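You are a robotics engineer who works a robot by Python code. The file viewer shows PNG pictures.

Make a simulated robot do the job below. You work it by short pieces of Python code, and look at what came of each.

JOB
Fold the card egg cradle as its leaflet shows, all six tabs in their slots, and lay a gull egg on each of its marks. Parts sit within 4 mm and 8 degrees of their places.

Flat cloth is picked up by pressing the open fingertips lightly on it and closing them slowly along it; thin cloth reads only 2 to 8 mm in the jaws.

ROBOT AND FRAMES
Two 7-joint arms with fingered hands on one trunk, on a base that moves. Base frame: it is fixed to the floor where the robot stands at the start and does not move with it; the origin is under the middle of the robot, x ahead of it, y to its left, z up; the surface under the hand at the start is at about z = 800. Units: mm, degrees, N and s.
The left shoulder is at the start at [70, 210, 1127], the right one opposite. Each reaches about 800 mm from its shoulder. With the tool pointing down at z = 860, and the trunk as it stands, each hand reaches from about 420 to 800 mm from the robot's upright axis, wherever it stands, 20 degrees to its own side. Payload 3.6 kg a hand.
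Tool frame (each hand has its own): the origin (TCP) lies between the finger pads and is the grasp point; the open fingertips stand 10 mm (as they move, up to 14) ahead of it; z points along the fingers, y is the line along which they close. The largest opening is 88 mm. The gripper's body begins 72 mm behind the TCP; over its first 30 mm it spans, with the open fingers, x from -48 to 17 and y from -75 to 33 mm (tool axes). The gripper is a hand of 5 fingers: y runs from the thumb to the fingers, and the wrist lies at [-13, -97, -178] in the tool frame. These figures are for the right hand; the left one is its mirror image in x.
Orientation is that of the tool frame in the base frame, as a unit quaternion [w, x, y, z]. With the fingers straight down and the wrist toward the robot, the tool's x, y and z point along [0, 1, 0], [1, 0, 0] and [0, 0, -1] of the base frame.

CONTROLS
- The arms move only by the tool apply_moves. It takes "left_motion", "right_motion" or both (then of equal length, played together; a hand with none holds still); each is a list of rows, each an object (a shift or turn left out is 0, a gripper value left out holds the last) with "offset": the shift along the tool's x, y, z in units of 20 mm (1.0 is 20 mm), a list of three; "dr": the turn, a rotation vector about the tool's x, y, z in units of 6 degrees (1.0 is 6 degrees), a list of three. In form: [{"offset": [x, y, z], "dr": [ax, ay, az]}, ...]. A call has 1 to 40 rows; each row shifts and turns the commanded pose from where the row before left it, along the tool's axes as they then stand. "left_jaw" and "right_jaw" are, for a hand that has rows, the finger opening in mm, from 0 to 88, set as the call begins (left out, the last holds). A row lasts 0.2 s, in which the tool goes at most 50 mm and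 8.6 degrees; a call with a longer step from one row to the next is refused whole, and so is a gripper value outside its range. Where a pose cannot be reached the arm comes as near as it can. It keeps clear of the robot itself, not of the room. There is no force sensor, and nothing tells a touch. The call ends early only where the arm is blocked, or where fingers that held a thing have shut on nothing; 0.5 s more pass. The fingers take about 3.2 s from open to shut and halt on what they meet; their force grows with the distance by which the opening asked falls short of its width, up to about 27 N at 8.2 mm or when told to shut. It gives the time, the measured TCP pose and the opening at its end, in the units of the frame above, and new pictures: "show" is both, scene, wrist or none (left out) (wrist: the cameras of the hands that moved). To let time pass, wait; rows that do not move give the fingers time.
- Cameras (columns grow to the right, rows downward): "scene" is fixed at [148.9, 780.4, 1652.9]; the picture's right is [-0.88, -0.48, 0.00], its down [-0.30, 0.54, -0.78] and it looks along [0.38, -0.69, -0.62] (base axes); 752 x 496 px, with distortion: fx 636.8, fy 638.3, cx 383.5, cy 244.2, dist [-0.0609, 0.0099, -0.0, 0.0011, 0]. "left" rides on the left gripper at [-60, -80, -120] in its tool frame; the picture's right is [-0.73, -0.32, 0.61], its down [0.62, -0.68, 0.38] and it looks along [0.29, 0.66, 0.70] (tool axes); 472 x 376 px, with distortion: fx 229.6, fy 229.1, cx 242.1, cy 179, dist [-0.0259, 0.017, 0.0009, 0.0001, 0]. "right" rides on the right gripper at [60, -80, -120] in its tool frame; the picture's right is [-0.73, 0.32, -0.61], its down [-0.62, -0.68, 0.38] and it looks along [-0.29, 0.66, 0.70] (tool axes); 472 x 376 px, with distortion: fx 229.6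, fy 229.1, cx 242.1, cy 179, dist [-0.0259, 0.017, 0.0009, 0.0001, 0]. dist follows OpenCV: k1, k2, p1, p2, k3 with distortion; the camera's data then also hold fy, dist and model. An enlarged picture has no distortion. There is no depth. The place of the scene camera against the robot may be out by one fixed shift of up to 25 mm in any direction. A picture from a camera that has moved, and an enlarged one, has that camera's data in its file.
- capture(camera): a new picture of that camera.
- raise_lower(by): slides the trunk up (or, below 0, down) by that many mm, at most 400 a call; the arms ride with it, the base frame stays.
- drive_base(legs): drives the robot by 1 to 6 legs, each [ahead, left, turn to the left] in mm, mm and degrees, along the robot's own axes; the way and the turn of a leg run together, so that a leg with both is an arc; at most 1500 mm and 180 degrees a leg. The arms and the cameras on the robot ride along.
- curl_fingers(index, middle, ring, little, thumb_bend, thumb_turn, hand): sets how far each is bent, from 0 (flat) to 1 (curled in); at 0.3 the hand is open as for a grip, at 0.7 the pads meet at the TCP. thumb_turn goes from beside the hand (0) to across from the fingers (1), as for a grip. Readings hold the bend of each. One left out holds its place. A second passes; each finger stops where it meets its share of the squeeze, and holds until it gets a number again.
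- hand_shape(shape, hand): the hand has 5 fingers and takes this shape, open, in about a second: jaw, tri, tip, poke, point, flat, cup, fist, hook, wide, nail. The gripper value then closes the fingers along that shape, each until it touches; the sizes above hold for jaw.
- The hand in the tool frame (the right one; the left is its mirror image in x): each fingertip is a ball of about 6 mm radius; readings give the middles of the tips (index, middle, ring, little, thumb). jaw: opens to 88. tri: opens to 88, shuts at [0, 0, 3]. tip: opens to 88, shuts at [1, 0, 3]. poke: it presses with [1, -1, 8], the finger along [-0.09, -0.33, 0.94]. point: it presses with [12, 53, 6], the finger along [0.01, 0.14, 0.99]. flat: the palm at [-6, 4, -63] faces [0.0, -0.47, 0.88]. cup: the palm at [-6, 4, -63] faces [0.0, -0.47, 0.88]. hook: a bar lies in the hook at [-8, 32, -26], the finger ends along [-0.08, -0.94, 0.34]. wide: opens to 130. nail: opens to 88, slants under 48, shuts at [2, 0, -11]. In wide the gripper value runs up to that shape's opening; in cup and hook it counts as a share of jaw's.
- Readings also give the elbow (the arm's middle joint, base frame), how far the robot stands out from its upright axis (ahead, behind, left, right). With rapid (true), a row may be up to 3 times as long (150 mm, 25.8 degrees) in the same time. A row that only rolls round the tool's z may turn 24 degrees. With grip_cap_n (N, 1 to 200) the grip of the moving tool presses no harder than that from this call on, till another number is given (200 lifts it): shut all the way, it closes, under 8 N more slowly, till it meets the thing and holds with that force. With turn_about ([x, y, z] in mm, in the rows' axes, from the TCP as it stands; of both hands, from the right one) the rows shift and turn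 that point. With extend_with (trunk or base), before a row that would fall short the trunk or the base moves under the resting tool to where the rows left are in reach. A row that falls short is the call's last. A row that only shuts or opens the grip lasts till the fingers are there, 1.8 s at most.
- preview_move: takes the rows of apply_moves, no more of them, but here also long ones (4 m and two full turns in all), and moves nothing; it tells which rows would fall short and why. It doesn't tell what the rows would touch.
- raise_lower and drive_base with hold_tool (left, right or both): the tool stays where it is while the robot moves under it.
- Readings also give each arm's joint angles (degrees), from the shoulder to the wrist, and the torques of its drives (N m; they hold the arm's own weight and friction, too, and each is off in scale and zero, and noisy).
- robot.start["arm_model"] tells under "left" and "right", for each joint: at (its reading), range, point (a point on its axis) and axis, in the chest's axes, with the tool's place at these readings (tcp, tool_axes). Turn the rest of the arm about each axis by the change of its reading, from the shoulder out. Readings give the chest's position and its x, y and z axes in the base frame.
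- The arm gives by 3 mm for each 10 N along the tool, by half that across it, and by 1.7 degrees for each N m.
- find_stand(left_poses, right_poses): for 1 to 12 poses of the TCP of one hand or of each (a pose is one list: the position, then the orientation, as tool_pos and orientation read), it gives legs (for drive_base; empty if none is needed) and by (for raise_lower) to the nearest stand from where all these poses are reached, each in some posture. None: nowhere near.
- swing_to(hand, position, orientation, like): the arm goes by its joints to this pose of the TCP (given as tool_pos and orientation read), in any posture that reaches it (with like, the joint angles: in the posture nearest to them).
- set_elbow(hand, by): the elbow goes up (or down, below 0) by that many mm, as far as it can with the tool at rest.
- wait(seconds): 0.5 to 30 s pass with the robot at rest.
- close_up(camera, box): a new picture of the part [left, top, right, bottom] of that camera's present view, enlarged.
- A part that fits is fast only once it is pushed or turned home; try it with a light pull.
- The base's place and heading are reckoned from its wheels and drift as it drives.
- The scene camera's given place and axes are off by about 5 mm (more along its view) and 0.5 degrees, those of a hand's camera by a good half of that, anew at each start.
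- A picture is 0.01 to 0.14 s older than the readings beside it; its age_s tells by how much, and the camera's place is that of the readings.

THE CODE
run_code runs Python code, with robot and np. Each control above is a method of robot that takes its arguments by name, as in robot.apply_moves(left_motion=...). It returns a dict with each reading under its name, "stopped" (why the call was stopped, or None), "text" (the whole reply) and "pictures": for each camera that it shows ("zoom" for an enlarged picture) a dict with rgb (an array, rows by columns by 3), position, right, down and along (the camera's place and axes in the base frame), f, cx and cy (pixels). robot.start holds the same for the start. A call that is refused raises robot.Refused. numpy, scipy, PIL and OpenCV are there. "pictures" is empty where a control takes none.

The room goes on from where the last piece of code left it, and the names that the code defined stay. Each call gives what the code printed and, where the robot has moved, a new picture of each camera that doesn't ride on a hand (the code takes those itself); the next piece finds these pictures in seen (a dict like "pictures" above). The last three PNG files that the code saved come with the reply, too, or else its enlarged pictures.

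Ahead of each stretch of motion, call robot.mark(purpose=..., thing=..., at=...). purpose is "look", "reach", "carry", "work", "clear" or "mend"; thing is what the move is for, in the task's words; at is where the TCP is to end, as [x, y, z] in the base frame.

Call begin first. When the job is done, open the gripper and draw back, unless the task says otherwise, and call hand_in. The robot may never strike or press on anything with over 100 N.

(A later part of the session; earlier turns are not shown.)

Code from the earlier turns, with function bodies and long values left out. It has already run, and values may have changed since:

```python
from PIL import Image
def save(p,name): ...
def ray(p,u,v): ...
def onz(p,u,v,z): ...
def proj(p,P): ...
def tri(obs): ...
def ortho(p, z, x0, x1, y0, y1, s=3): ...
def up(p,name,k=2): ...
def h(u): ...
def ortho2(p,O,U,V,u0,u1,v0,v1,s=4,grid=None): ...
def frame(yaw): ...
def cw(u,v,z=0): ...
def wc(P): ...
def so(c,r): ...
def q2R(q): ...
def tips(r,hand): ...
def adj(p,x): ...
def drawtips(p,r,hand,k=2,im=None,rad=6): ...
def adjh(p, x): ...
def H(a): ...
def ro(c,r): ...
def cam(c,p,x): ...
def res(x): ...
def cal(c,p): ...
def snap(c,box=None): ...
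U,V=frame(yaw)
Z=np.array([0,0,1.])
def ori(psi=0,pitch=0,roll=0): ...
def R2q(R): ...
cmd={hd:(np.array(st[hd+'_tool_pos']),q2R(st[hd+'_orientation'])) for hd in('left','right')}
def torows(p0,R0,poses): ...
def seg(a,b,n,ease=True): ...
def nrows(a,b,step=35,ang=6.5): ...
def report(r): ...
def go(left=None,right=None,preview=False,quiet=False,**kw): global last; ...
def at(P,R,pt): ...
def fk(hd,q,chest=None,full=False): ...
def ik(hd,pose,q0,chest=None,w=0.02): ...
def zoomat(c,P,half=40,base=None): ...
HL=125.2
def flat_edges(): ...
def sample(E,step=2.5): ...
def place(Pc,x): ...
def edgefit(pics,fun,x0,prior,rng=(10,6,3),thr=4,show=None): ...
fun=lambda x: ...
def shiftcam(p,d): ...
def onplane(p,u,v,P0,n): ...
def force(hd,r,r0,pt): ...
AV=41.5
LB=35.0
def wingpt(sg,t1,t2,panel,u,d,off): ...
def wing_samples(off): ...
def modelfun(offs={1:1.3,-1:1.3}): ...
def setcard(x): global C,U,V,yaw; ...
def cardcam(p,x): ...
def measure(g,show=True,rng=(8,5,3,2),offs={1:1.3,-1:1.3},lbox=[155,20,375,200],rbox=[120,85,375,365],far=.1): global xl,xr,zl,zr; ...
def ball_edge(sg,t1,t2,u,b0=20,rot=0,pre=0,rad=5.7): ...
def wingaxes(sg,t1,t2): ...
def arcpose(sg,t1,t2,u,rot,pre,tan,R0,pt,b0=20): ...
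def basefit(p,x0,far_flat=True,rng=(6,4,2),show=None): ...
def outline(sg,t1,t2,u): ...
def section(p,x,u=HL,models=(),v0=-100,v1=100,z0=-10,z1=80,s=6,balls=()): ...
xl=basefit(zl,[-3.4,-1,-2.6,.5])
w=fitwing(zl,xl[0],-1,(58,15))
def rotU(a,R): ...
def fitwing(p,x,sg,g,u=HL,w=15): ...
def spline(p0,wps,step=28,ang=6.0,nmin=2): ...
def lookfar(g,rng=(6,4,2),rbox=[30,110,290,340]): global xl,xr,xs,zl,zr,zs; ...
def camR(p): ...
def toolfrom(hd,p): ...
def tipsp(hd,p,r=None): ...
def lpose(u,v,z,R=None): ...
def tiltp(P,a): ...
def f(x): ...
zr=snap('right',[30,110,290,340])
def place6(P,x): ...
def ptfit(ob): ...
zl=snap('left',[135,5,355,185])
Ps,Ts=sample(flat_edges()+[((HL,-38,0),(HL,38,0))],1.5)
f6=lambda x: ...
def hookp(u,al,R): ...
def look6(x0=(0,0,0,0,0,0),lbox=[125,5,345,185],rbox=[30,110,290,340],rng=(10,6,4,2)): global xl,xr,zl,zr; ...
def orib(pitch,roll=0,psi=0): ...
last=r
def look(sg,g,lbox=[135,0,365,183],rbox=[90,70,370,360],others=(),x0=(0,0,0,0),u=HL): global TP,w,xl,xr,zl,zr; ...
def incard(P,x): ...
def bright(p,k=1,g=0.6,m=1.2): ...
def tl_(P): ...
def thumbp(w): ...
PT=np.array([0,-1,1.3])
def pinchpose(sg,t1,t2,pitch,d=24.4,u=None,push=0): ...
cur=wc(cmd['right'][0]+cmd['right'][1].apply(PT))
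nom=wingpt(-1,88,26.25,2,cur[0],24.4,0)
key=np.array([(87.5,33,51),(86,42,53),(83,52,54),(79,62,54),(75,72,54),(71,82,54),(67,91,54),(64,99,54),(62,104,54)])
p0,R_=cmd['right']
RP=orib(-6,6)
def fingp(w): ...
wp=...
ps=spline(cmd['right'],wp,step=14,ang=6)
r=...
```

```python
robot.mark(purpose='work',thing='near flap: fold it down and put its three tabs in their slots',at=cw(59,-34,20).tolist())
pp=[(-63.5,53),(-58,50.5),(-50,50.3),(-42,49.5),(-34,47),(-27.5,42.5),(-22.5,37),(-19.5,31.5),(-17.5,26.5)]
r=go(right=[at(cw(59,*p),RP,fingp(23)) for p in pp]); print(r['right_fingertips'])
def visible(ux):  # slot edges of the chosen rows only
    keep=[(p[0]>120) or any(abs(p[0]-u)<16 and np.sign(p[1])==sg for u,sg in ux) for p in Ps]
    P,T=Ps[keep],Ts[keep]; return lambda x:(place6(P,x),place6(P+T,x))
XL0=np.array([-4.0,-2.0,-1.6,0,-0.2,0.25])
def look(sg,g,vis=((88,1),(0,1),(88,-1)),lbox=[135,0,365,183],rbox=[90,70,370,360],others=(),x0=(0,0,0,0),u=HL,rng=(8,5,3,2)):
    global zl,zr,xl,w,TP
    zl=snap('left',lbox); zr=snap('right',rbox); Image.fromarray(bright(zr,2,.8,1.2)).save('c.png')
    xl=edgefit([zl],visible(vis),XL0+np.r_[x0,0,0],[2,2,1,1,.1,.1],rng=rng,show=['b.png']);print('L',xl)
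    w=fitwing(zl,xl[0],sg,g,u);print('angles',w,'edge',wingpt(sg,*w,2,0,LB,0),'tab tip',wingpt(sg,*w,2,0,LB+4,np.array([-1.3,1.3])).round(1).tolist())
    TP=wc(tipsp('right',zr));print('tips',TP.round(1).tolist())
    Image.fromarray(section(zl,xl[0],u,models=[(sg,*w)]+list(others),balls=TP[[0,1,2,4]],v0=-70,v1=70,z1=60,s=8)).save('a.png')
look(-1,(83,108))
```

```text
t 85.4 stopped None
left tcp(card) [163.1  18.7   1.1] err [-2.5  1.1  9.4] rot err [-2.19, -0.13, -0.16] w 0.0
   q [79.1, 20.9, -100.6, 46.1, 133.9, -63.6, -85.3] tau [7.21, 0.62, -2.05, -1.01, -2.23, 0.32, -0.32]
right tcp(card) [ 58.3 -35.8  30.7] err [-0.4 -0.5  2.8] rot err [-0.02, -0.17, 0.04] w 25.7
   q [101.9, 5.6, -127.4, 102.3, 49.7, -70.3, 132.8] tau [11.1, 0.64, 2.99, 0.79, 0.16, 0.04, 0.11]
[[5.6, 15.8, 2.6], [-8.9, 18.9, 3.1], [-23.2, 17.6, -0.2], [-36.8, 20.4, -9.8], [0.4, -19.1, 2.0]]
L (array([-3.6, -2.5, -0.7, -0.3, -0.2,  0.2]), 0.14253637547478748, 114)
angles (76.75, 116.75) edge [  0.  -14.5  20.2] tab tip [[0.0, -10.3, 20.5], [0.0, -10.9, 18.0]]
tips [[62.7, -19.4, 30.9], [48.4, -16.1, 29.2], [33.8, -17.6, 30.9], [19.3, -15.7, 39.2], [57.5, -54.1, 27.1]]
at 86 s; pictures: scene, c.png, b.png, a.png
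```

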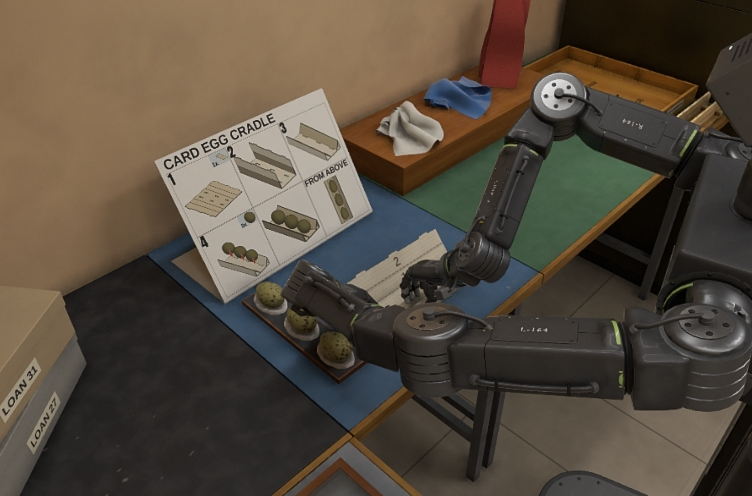

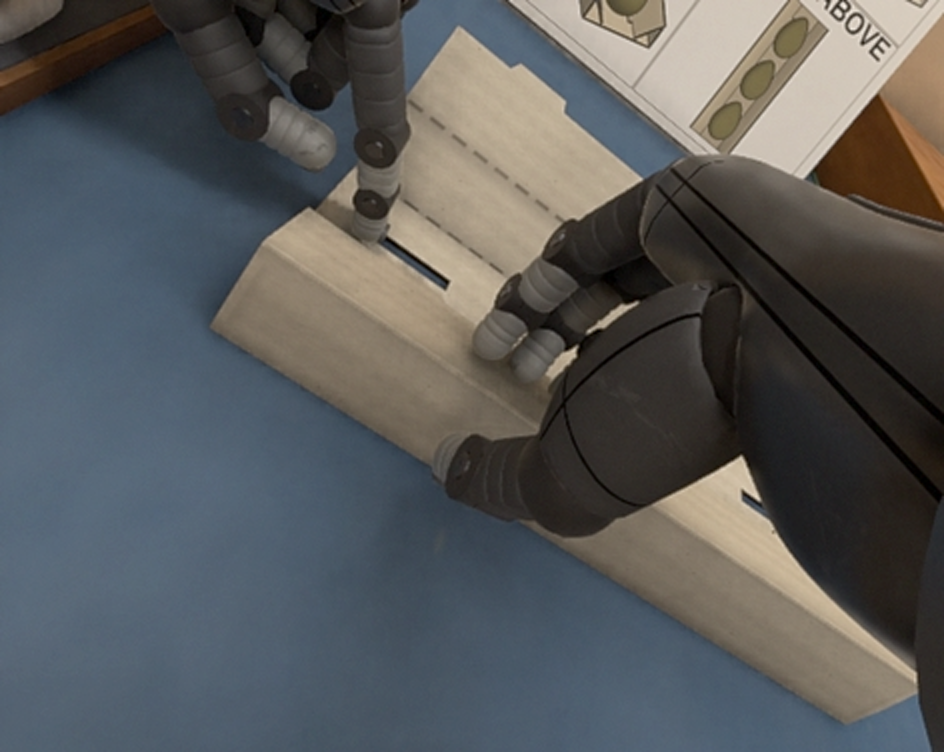

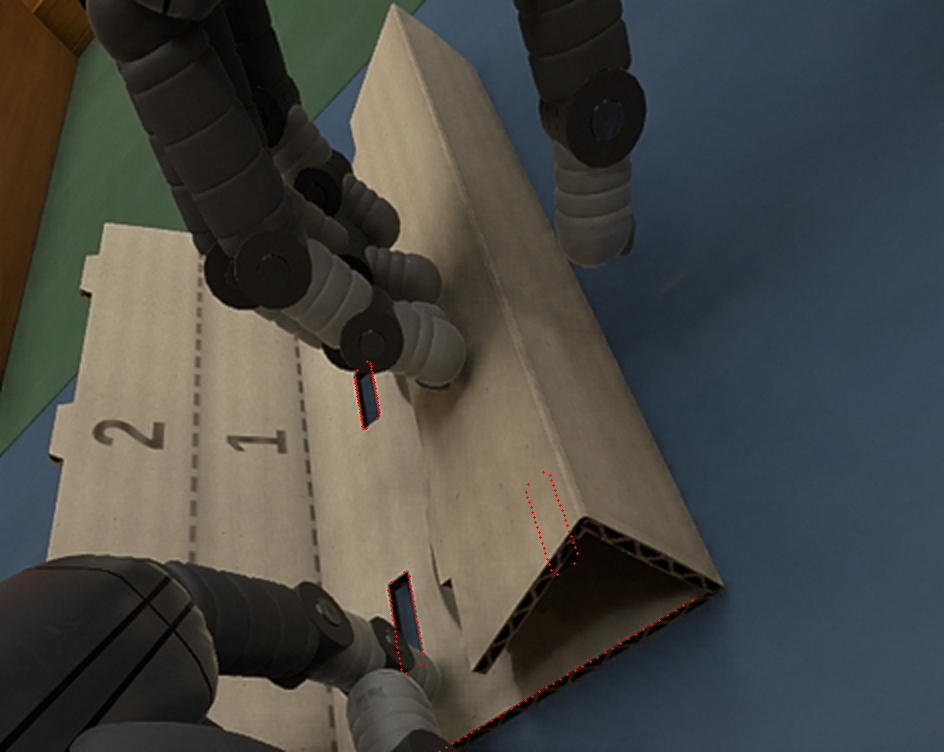

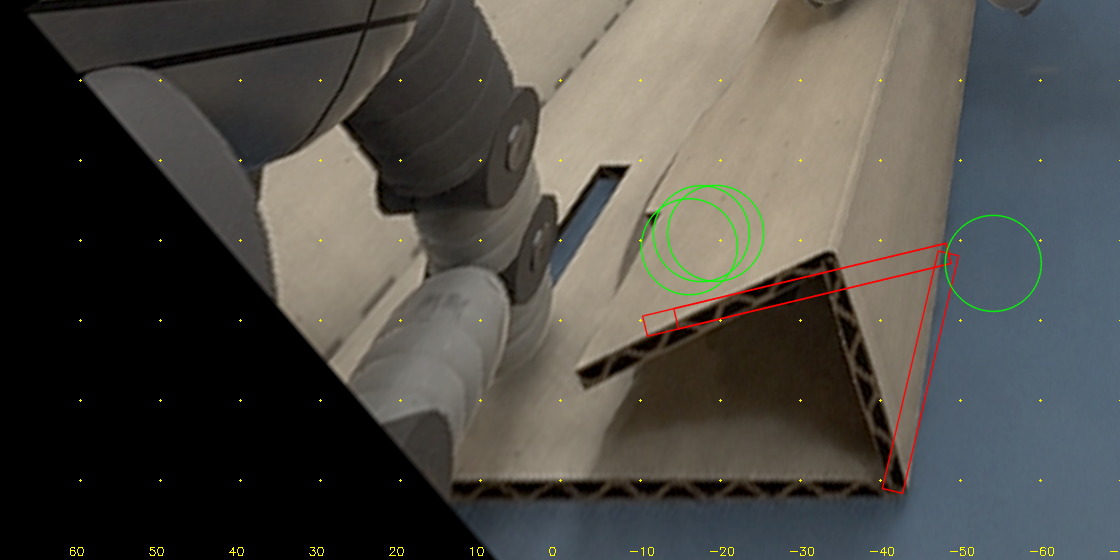

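```python
print(fitwing(zl,xl[0],-1,(107,98)))
pp=[(-15.5,24.5),(-13.2,22.3),(-11,20.3),(-9.8,19.2)]
ws=[20,17,15,15]
r=go(right=[at(cw(59,*p),RP,fingp(w_)) for p,w_ in zip(pp,ws)],right_jaw=15); print(r['right_fingertips'])
look(-1,(123,90))
```

```text
(105.75, 101.25)
t 87.2 stopped None
left tcp(card) [163.1  18.8   0.7] err [-2.5  1.2  9. ] rot err [-2.19, -0.13, -0.16] w 80.4
   q [79.1, 20.9, -100.6, 46.2, 133.9, -63.5, -85.1] tau [7.47, 0.89, -2.01, -0.97, -2.27, 0.17, -0.37]
right tcp(card) [ 57.3 -25.   24.1] err [-1.4 -1.5  3. ] rot err [-0.15, 0.02, -0.12] w 21.0
   q [100.8, 6.0, -127.9, 100.1, 49.0, -68.8, 131.6] tau [11.14, 0.71, 2.68, 0.2, 0.18, -0.08, 0.06]
[[4.6, 13.2, 1.6], [-8.9, 17.0, 2.5], [-22.4, 13.9, 0.2], [-36.0, 13.8, -10.9], [0.4, -13.3, 1.1]]
L (array([-12.3,   3.3,  -4.1,  -0.5,  -0.3,   4. ]), 0.26710664251076505, 97)
angles (111.25, 98.5) edge [ 0.  -0.1  9.8] tab tip [[0.0, 4.1, 8.9], [0.0, 2.8, 6.6]]
tips [[62.4, -11.6, 24.2], [49.1, -7.6, 22.3], [35.4, -10.7, 22.8], [20.7, -11.8, 32.3], [58.2, -38.0, 21.4]]
at 87 s; pictures: scene, c.png, b.png, a.png
```

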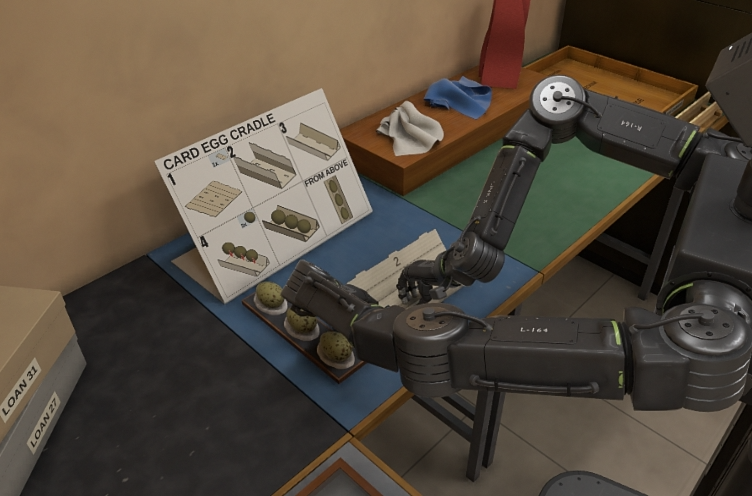

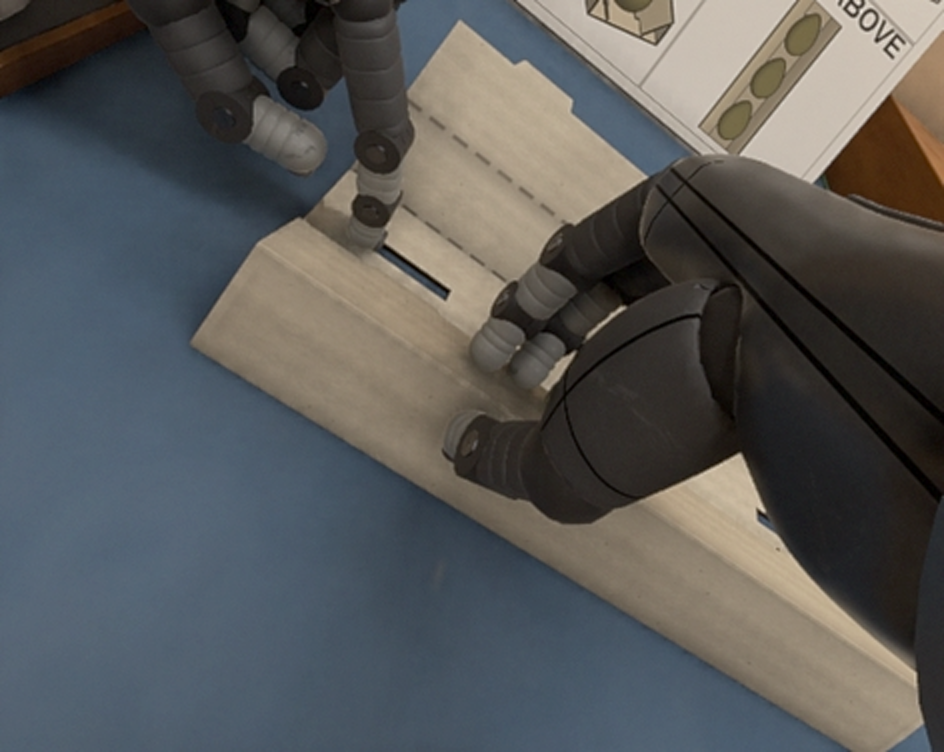

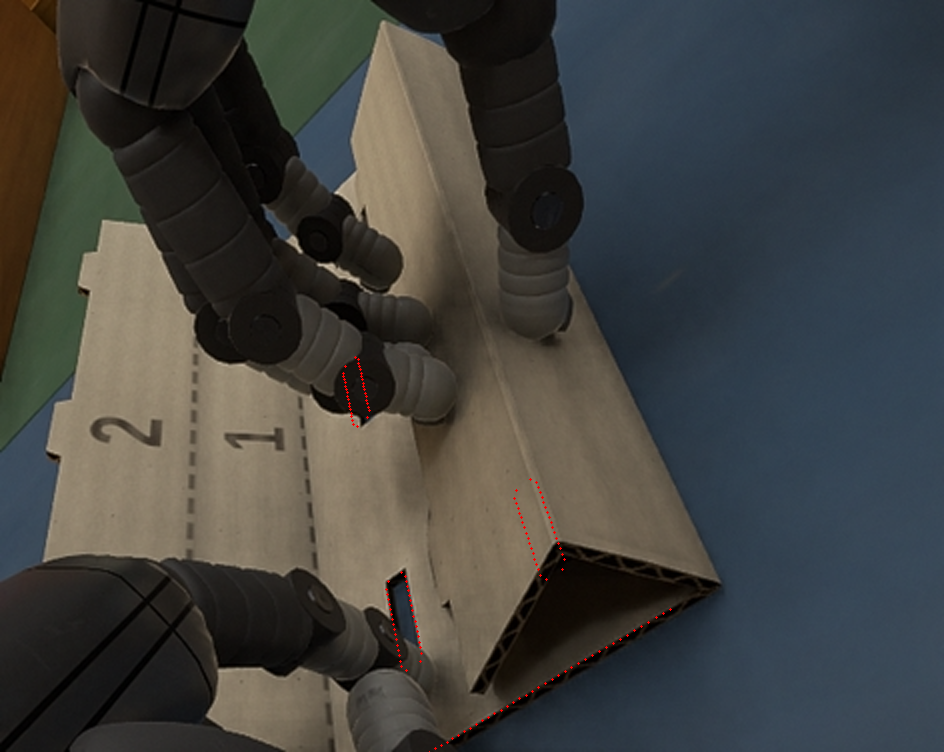

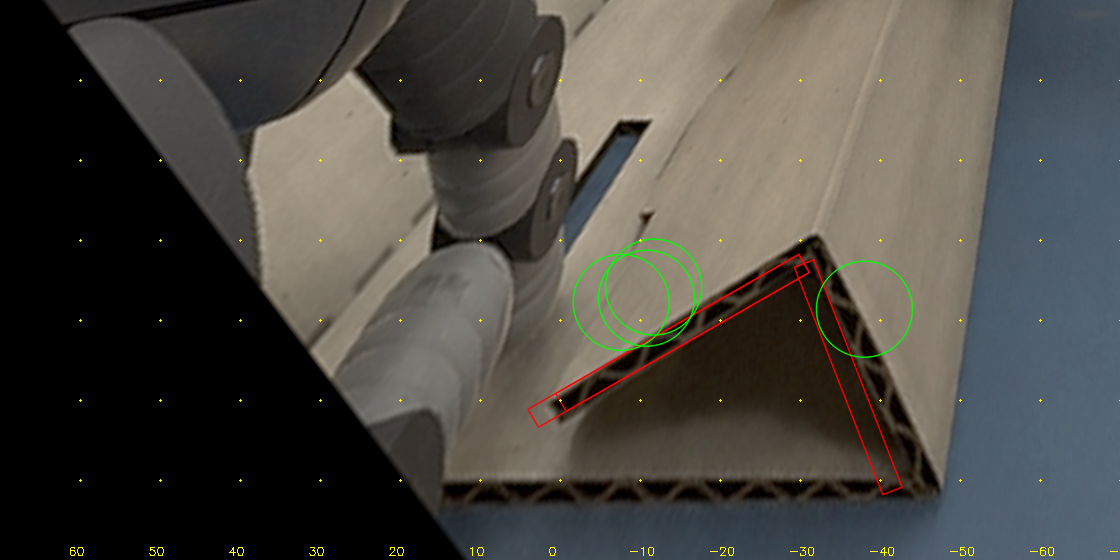

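```python
def fit3(p,vis,x0=(0,0,0),zz=-1.2,extra=(),rng=(6,4,2),show=None):
    keep=[(q[0]>120) or any(abs(q[0]-u)<16 and np.sign(q[1])==sg for u,sg in vis) for q in Ps]
    P,T=Ps[keep],Ts[keep]
    if extra:
        a,b=sample(extra,4);P=np.vstack([P,a]);T=np.vstack([T,b])
    full=lambda y:np.array([y[0],y[1],zz,y[2],-0.2,0.27])
    y,m,n=edgefit([p],lambda y:(place6(P,full(y)),place6(P+T,full(y))),np.array([-3.9,-2.3,-0.3])+x0,[2,2,.5],rng=rng,show=show)
    return full(y),m,n
def look(sg,g,vis=((88,1),),lbox=[135,0,365,183],rbox=[90,70,370,360],others=(),x0=(0,0,0),u=HL,rng=(6,4,2),extra=(((120,-42.8,-1.3),(-120,-42.8,-1.3)),)):
    global zl,zr,xl,w,TP,ze
    zl=snap('left',lbox); zr=snap('right',rbox); Image.fromarray(bright(zr,2,.8,1.2)).save('c.png')
    xl=fit3(zl,vis,x0,extra=extra,rng=rng,show=['b.png']);print('L',xl)
    ze=zoomat('left',place6([u,sg*22,15],xl[0])[0],55)
    w=fitwing(ze,xl[0],sg,g,u);print('angles',w,'edge',wingpt(sg,*w,2,0,LB,0),'tab tip',wingpt(sg,*w,2,0,LB+4,np.array([-1.3,1.3])).round(1).tolist())
    TP=wc(tipsp('right',zr));print('tips',TP.round(1).tolist())
    Image.fromarray(section(ze,xl[0],u,models=[(sg,*w)]+list(others),balls=TP[[0,1,2,4]],v0=sg*22-40,v1=sg*22+40,z1=50,s=12)).save('a.png')
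look(-1,(118,95))
```

```text
L (array([-2.9, -2.2, -1.2, -0.2, -0.2,  0.3]), 0.2698246068279364, 95)
angles (118.25, 94.5) edge [0.  2.4 6.6] tab tip [[0.0, 6.4, 5.6], [0.0, 5.0, 3.4]]
tips [[62.4, -11.6, 24.2], [49.1, -7.6, 22.3], [35.4, -10.7, 22.8], [20.7, -11.8, 32.3], [58.2, -38.0, 21.4]]
at 87 s; pictures: c.png, b.png, a.png
```

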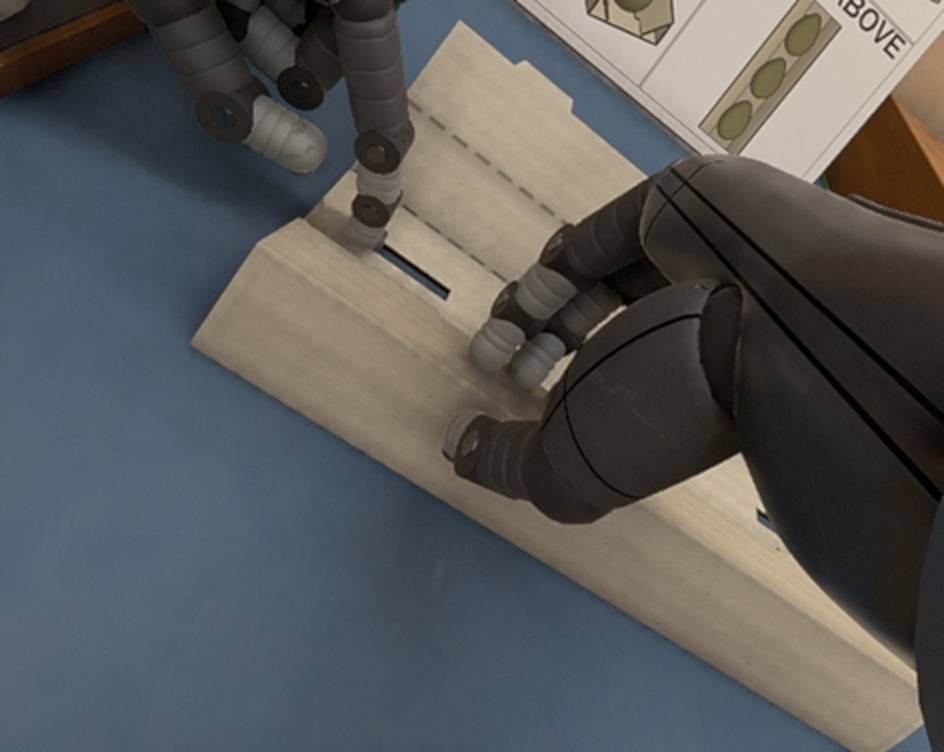

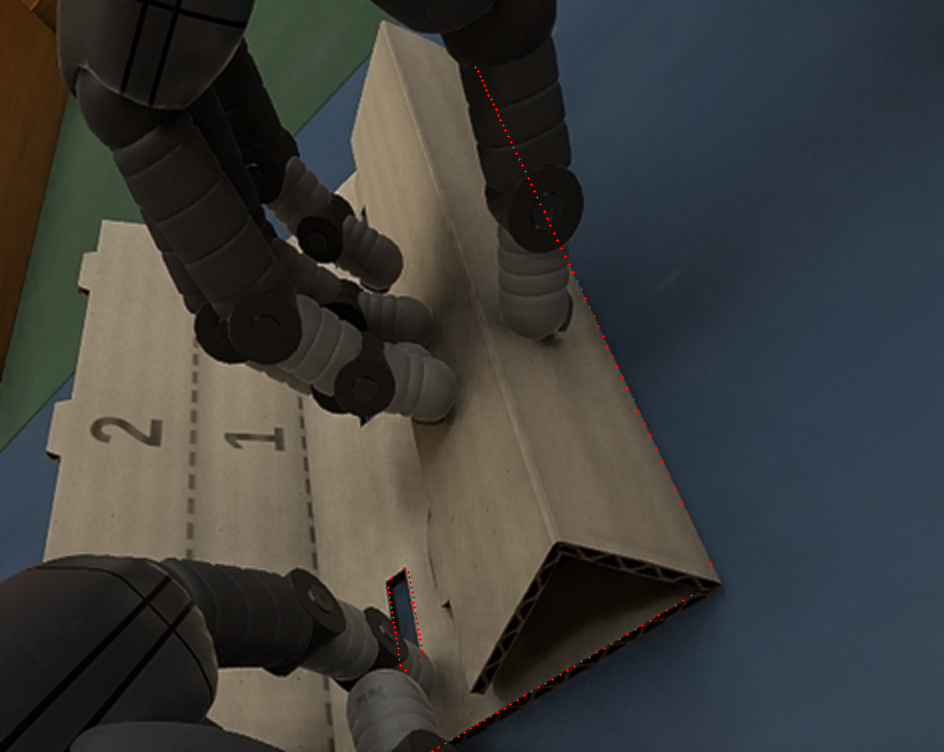

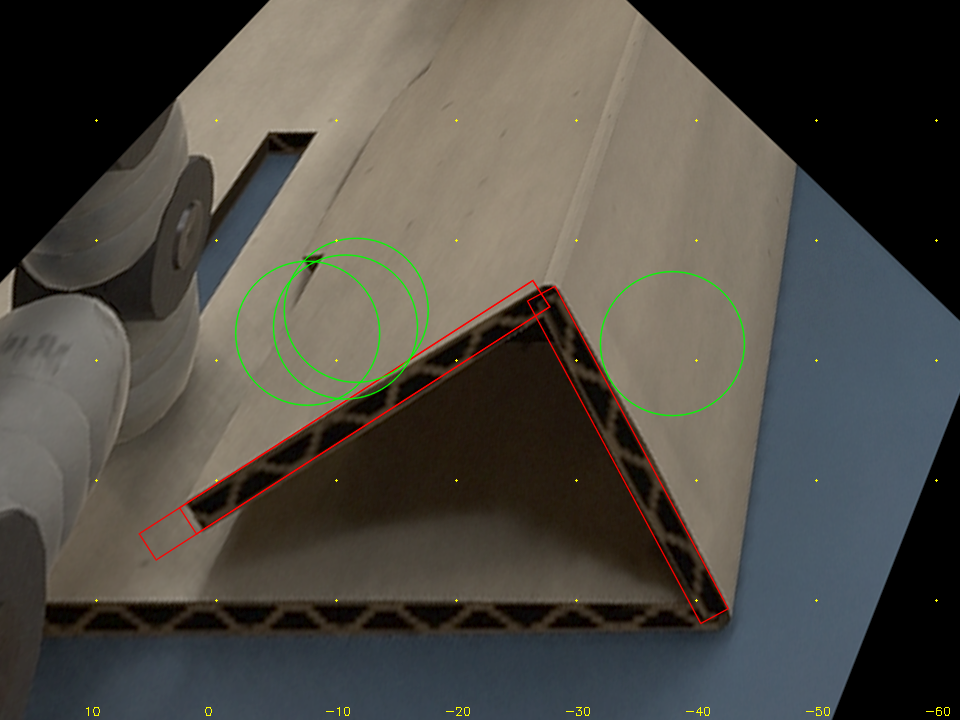

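```python
p0,R_=cmd['right']; print(wc(p0))
r=go(right=[(p0+(4.3*V-3.6*Z)*f_,R_) for f_ in(0.55,1)],quiet=True)
look(-1,(126,88))
```

```text
[ 58.7 -23.6  21.1]
L (array([-2.7, -2.1, -1.2, -0.2, -0.2,  0.3]), 0.30282224237511, 98)
angles (130.75, 82.0) edge [0.  7.8 2.9] tab tip [[0.0, 11.9, 1.8], [0.0, 10.5, -0.4]]
tips [[62.8, -8.4, 21.5], [48.9, -3.2, 21.1], [34.7, -5.6, 21.8], [20.8, -9.9, 30.1], [58.9, -33.0, 20.4]]
at 88 s; pictures: scene, c.png, b.png, a.png
```

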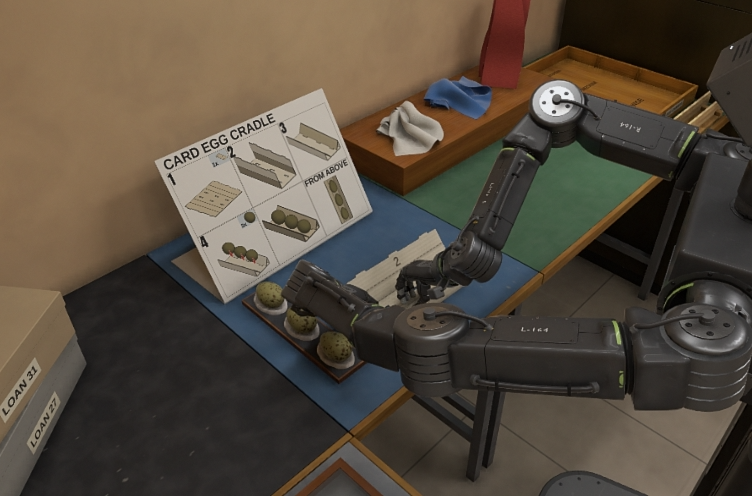

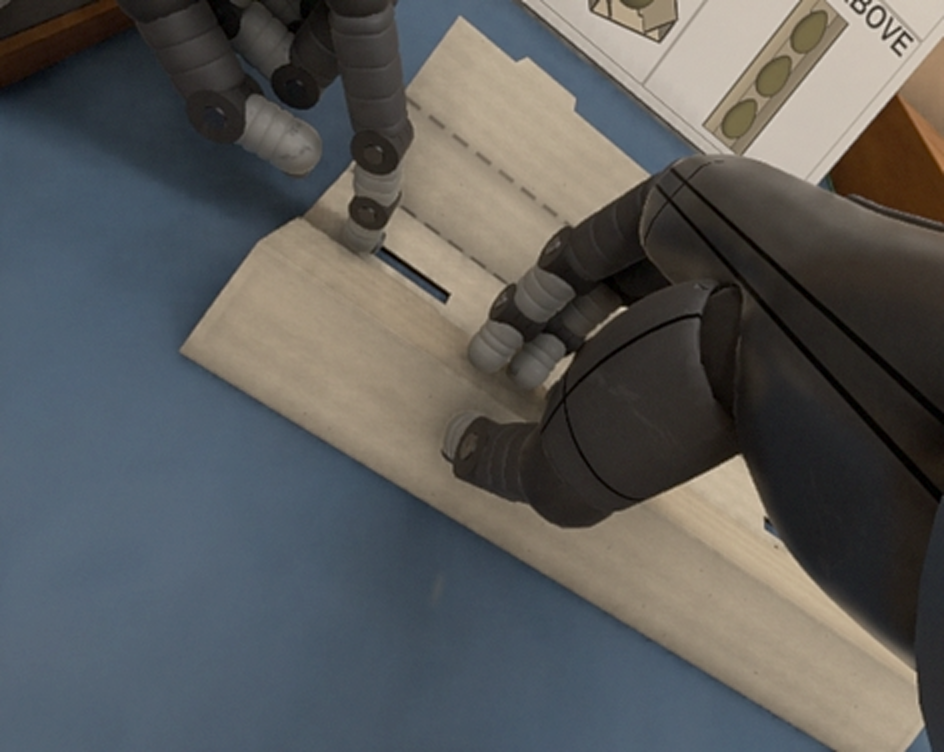

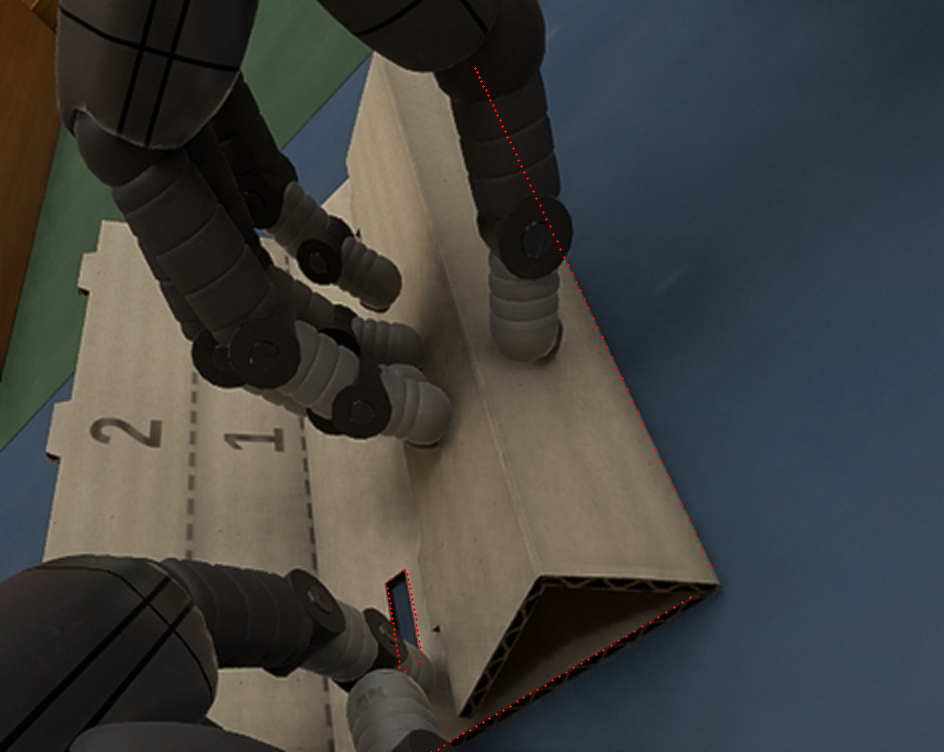

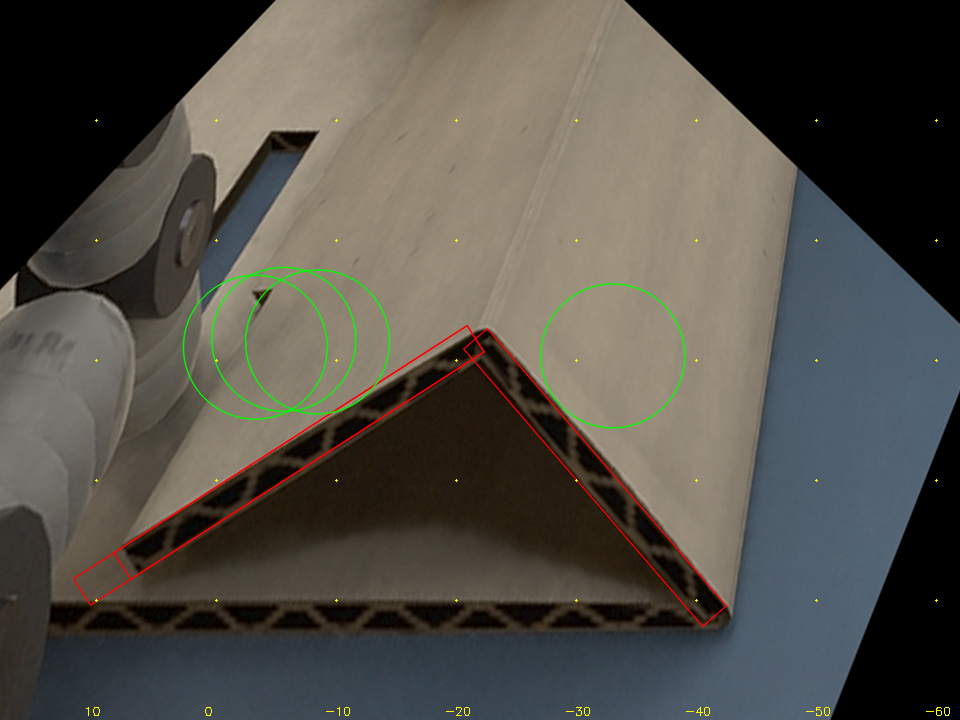

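```python
pp=[(33.3,16.5),(30,17.7),(26.5,18.6),(23,19),(19.8,19)]
r=go(right=[at(cw(59,s_-AV,z_),RP,fingp(15)) for s_,z_ in pp]); print(r['right_fingertips'])
look(-1,(100,122))
```

```text
t 89.6 stopped None
left tcp(card) [163.1  18.9   0.8] err [-2.6  1.4  9.1] rot err [-2.19, -0.24, -0.16] w 80.4
   q [79.1, 20.9, -100.6, 46.3, 133.9, -63.5, -85.2] tau [7.42, 0.28, -1.82, -0.99, -2.2, 0.43, -0.36]
right tcp(card) [ 57.5 -33.9  24.3] err [-1.2  1.6  3.4] rot err [-0.31, 0.04, 0.03] w 19.7
   q [98.6, 7.3, -125.0, 101.8, 46.9, -72.6, 131.1] tau [9.69, -2.03, 3.18, 3.23, 0.94, 0.65, 0.06]
[[4.6, 13.0, 2.8], [-8.9, 17.0, 2.5], [-22.7, 14.6, 0.9], [-35.9, 11.3, -10.1], [1.4, -9.9, 1.6]]
L (array([-2.8, -2.3, -1.2, -0.2, -0.2,  0.3]), 0.27225881771560834, 113)
angles (108.0, 113.5) edge [ 0.  -5.9  4.5] tab tip [[0.0, -2.0, 2.8], [0.0, -3.7, 0.9]]
tips [[62.5, -21.0, 25.4], [49.1, -16.9, 24.8], [35.2, -19.3, 24.6], [20.9, -23.6, 33.8], [59.2, -43.8, 23.7]]
at 90 s; pictures: scene, c.png, b.png, a.png
```

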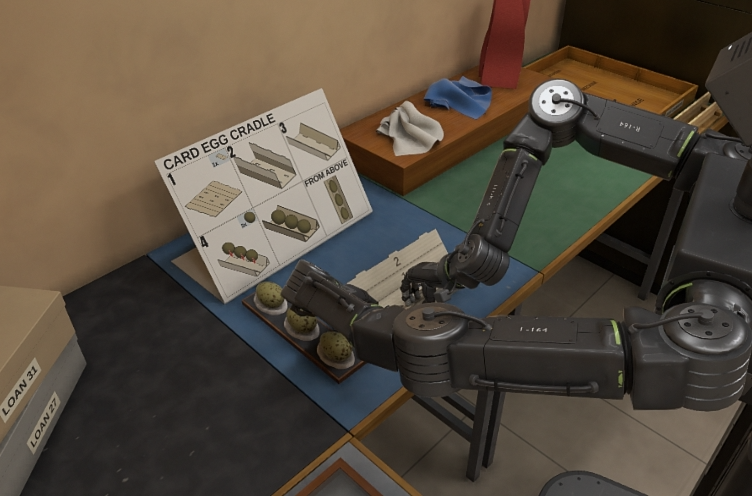

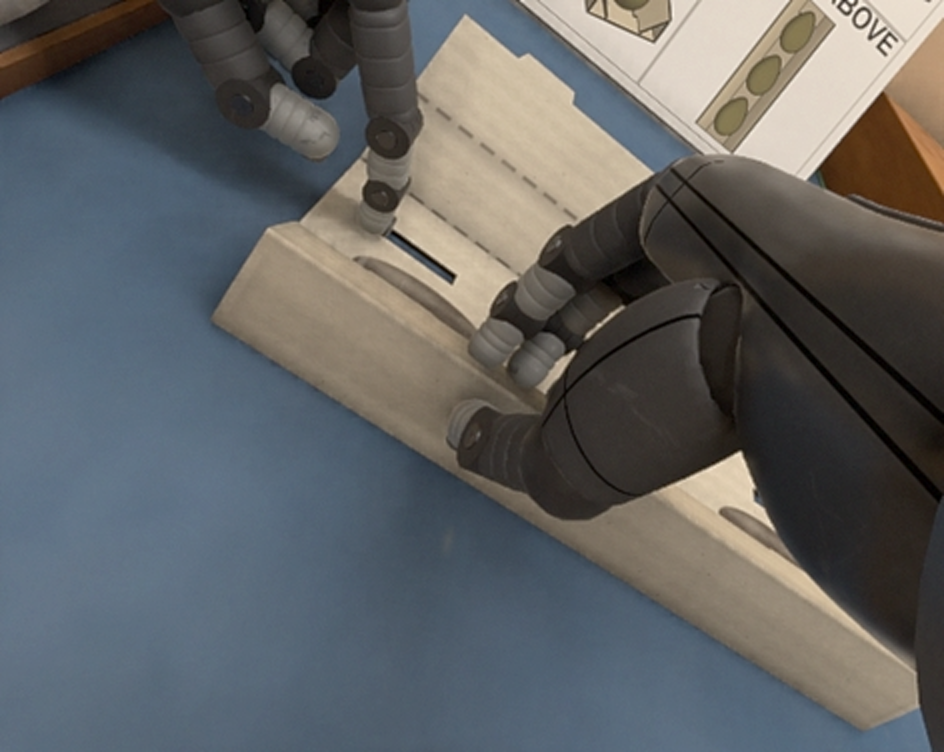

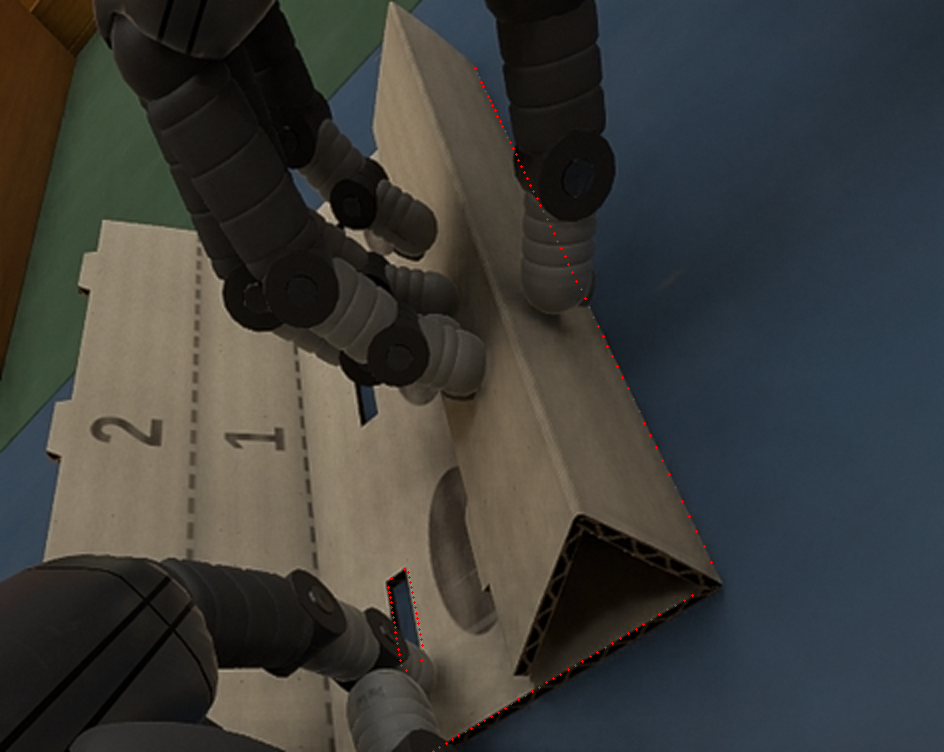

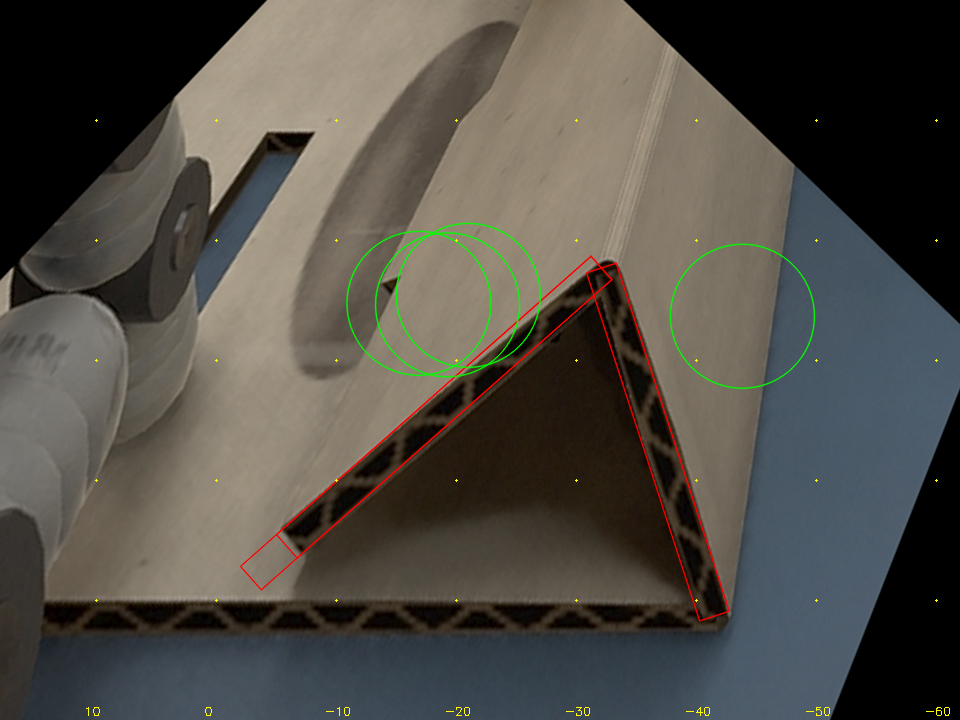

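```python
import inspect
look(-1,(108,113.5),extra=())
```

```text
L (array([-2.8, -2.1, -1.2, -0.4, -0.2,  0.3]), 0.18500414014891242, 69)
angles (106.25, 115.25) edge [ 0.  -6.8  4.8] tab tip [[0.0, -2.9, 3.1], [0.0, -4.6, 1.2]]
tips [[62.5, -21.0, 25.4], [49.1, -16.9, 24.8], [35.2, -19.3, 24.6], [20.9, -23.6, 33.8], [59.2, -43.8, 23.7]]
at 90 s; pictures: c.png, b.png, a.png
```

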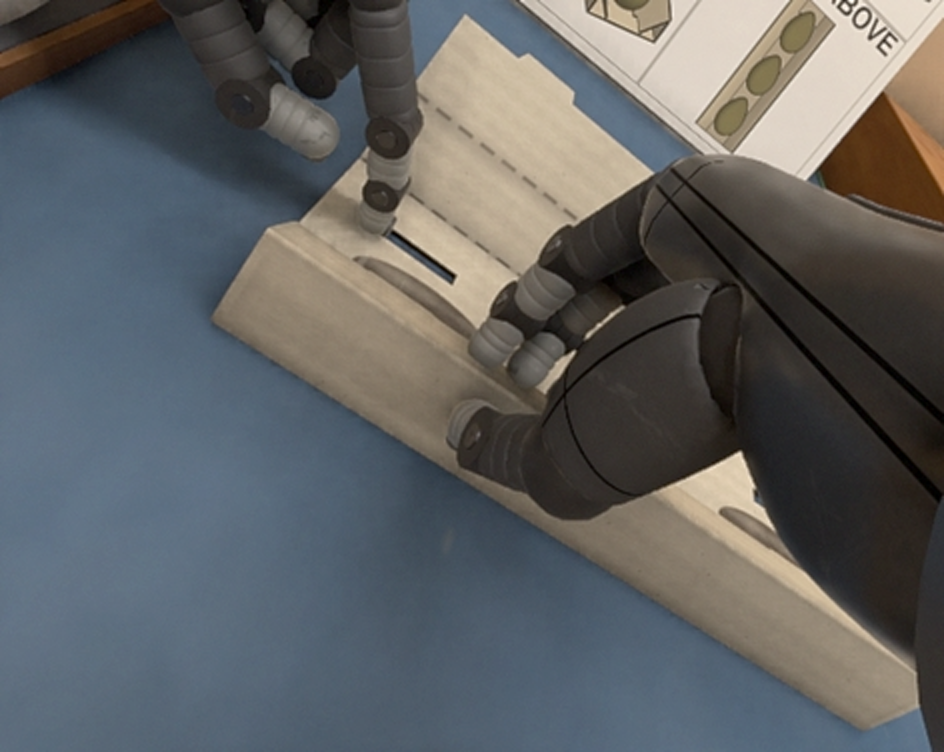

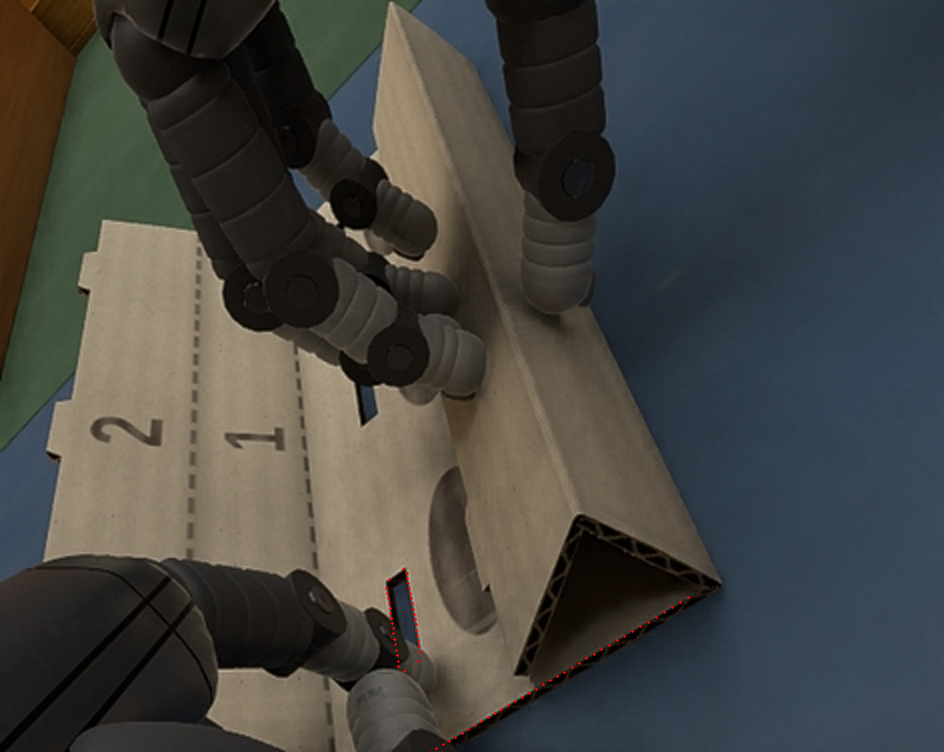

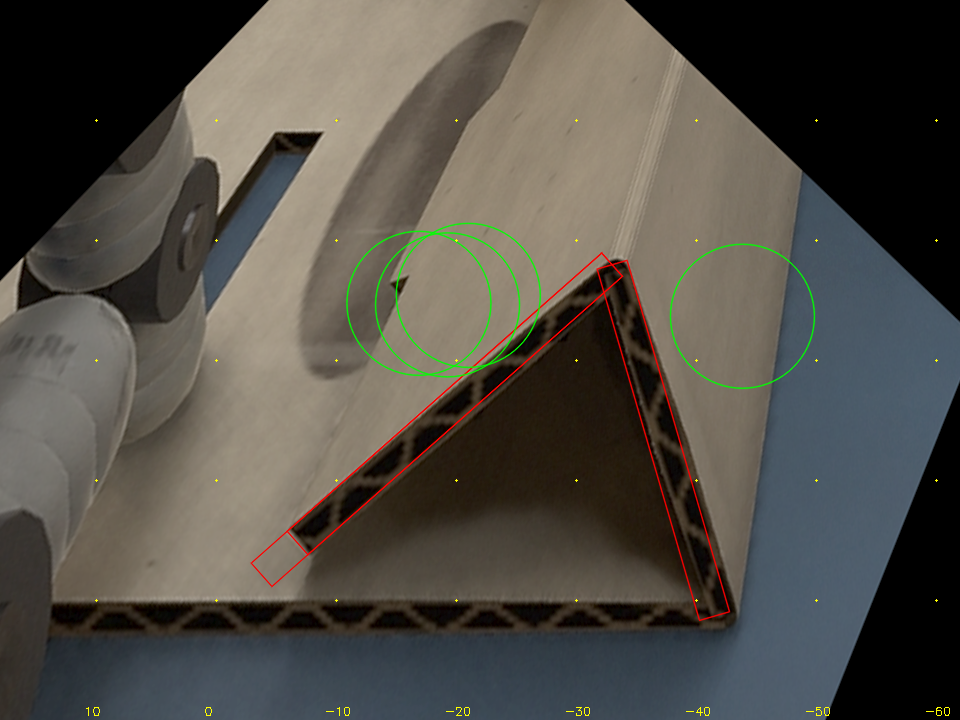

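```python
print(last['text'])
print(wc(cmd['right'][0]), wc(last['right_tool_pos']))
for t1,t2,d in [(106.25,115.25,13),(100,124,12.5),(95,132,12),(90,139.5,12),(87,144,11.5),(90,143,11.5)]:
    F=wingpt(-1,t1,t2,2,0,d,-7.3); print(t1,t2,'F',F.round(1),'thumb',wingpt(-1,t1,t2,1,0,24,-7.3).round(1),'tab',wingpt(-1,t1,t2,2,0,LB+4,np.array([-1.3,1.3])).round(1).tolist(),'edge',wingpt(-1,t1,t2,2,0,LB,np.array([-1.3,1.3])).round(1).tolist())
```

```text
time: 89.6
left_tool_pos: [603.3, 95.5, 804.0]
left_orientation: [0.019, 0.999, -0.044, -0.003]
left_gripper_width: 80.4
left_shape: point
left_bend: [0.29, 1.0, 1.0, 1.0, 0.98, 0.87]
left_fingertips: [[-12.5, 52.9, 0.9], [8.1, -6.0, -47.9], [21.5, -7.8, -53.3], [31.7, -8.4, -56.4], [-14.8, 26.3, -21.8]]
left_joint angles: [79.1, 20.9, -100.6, 46.3, 133.9, -63.5, -85.2]
left_joint torques: [7.42, 0.28, -1.82, -0.99, -2.2, 0.43, -0.36]
left_elbow: [358.3, 291.3, 1068.9]
right_tool_pos: [521.7, 10.2, 827.5]
right_orientation: [0.013, 0.801, 0.594, 0.075]
right_gripper_width: 19.7
right_shape: jaw
right_bend: [0.64, 0.6, 0.62, 0.66, 0.62, 1.0]
right_fingertips: [[4.6, 13.0, 2.8], [-8.9, 17.0, 2.5], [-22.7, 14.6, 0.9], [-35.9, 11.3, -10.1], [1.4, -9.9, 1.6]]
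right_joint angles: [98.6, 7.3, -125.0, 101.8, 46.9, -72.6, 131.1]
right_joint torques: [9.69, -2.03, 3.18, 3.23, 0.94, 0.65, 0.06]
right_elbow: [373.2, -227.1, 1154.5]
right joints allow a turn about the tool's z of: [90.0, -190.0]
trunk travel left (down, up): [-662.0, 278.0]
robot x, y, heading: [-3.4, 0.1, 0.1]
stands out: [668.0, 267.0, 362.0, 290.0]
chest position: [0.9, 0.5, 1126.5]
chest axes: [[1.0, -0.0001, -0.0008], [0.0001, 1.0, -0.0003], [0.0008, 0.0003, 1.0]]
[ 58.7 -35.5  20.9] [ 57.5 -33.9  24.3]
106.25 115.25 F [  0.  -18.4  24.8] thumb [  0.  -41.8  23.8] tab [[0.0, -2.9, 3.1], [0.0, -4.6, 1.2]] edge [[0.0, -5.9, 5.8], [0.0, -7.6, 3.8]]
100 124 F [  0.  -22.1  25.3] thumb [  0.  -44.5  23.6] tab [[0.0, -7.2, 2.6], [0.0, -9.1, 0.7]] edge [[0.0, -10.1, 5.4], [0.0, -11.9, 3.5]]
95 132 F [  0.  -25.3  25.3] thumb [  0.  -46.7  23.2] tab [[0.0, -11.3, 1.4], [0.0, -13.2, -0.3]] edge [[0.0, -14.0, 4.4], [0.0, -15.9, 2.6]]
90 139.5 F [  0.  -28.2  24.8] thumb [  0.  -48.8  22.7] tab [[0.0, -15.2, 0.4], [0.0, -17.2, -1.3]] edge [[0.0, -17.8, 3.4], [0.0, -19.8, 1.7]]
87 144 F [  0.  -30.2  24.8] thumb [  0.  -50.   22.3] tab [[0.0, -17.5, -0.3], [0.0, -19.6, -2.0]] edge [[0.0, -20.1, 2.8], [0.0, -22.1, 1.1]]
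90 143 F [  0.  -28.7  24.4] thumb [  0.  -48.8  22.7] tab [[0.0, -17.0, -1.2], [0.0, -19.1, -2.7]] edge [[0.0, -19.4, 2.0], [0.0, -21.5, 0.5]]
at 90 s; pictures: none, as the robot has not moved
```

```python
p0=cmd['right']; p1=(p0[0]-5*V-0.7*Z,p0[1])
robot.mark(purpose='work',thing='near flap of the card egg cradle',at=(p0[0]-9.5*V-2*Z).tolist())
r=go(right=seg(p0,p1,2),right_jaw=11.5); print(r['right_fingertips'])
look(-1,(97,128),extra=())
```

```text
t 90.5 stopped None
left tcp(card) [163.1  18.7   1.1] err [-2.5  1.1  9.4] rot err [-2.19, -0.24, -0.16] w 0.1
   q [79.1, 20.9, -100.6, 46.2, 133.9, -63.6, -85.3] tau [7.01, 0.14, -2.09, -1.24, -2.29, 0.51, -0.34]
right tcp(card) [ 57.9 -40.1  23.2] err [-0.8  0.4  3. ] rot err [-0.41, -0.03, 0.02] w 19.7
   q [98.6, 7.1, -124.8, 102.6, 46.8, -73.3, 131.7] tau [8.43, -1.24, 2.72, 3.26, 0.98, 0.7, 0.06]
[[4.6, 13.0, 2.8], [-8.9, 17.0, 2.5], [-24.1, 14.7, 0.5], [-35.9, 11.3, -10.1], [1.4, -9.9, 1.6]]
L (array([-3.1, -2.4, -1.2, -0.6, -0.2,  0.3]), 0.04798513651328805, 71)
angles (95.25, 130.0) edge [  0.  -14.1   4.2] tab tip [[0.0, -10.3, 2.3], [0.0, -12.2, 0.5]]
tips [[62.9, -24.5, 24.2], [49.4, -20.4, 23.5], [34.1, -22.8, 23.6], [21.2, -27.2, 32.4], [59.6, -47.4, 22.5]]
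at 94 s; pictures: scene, c.png, b.png, a.png
```

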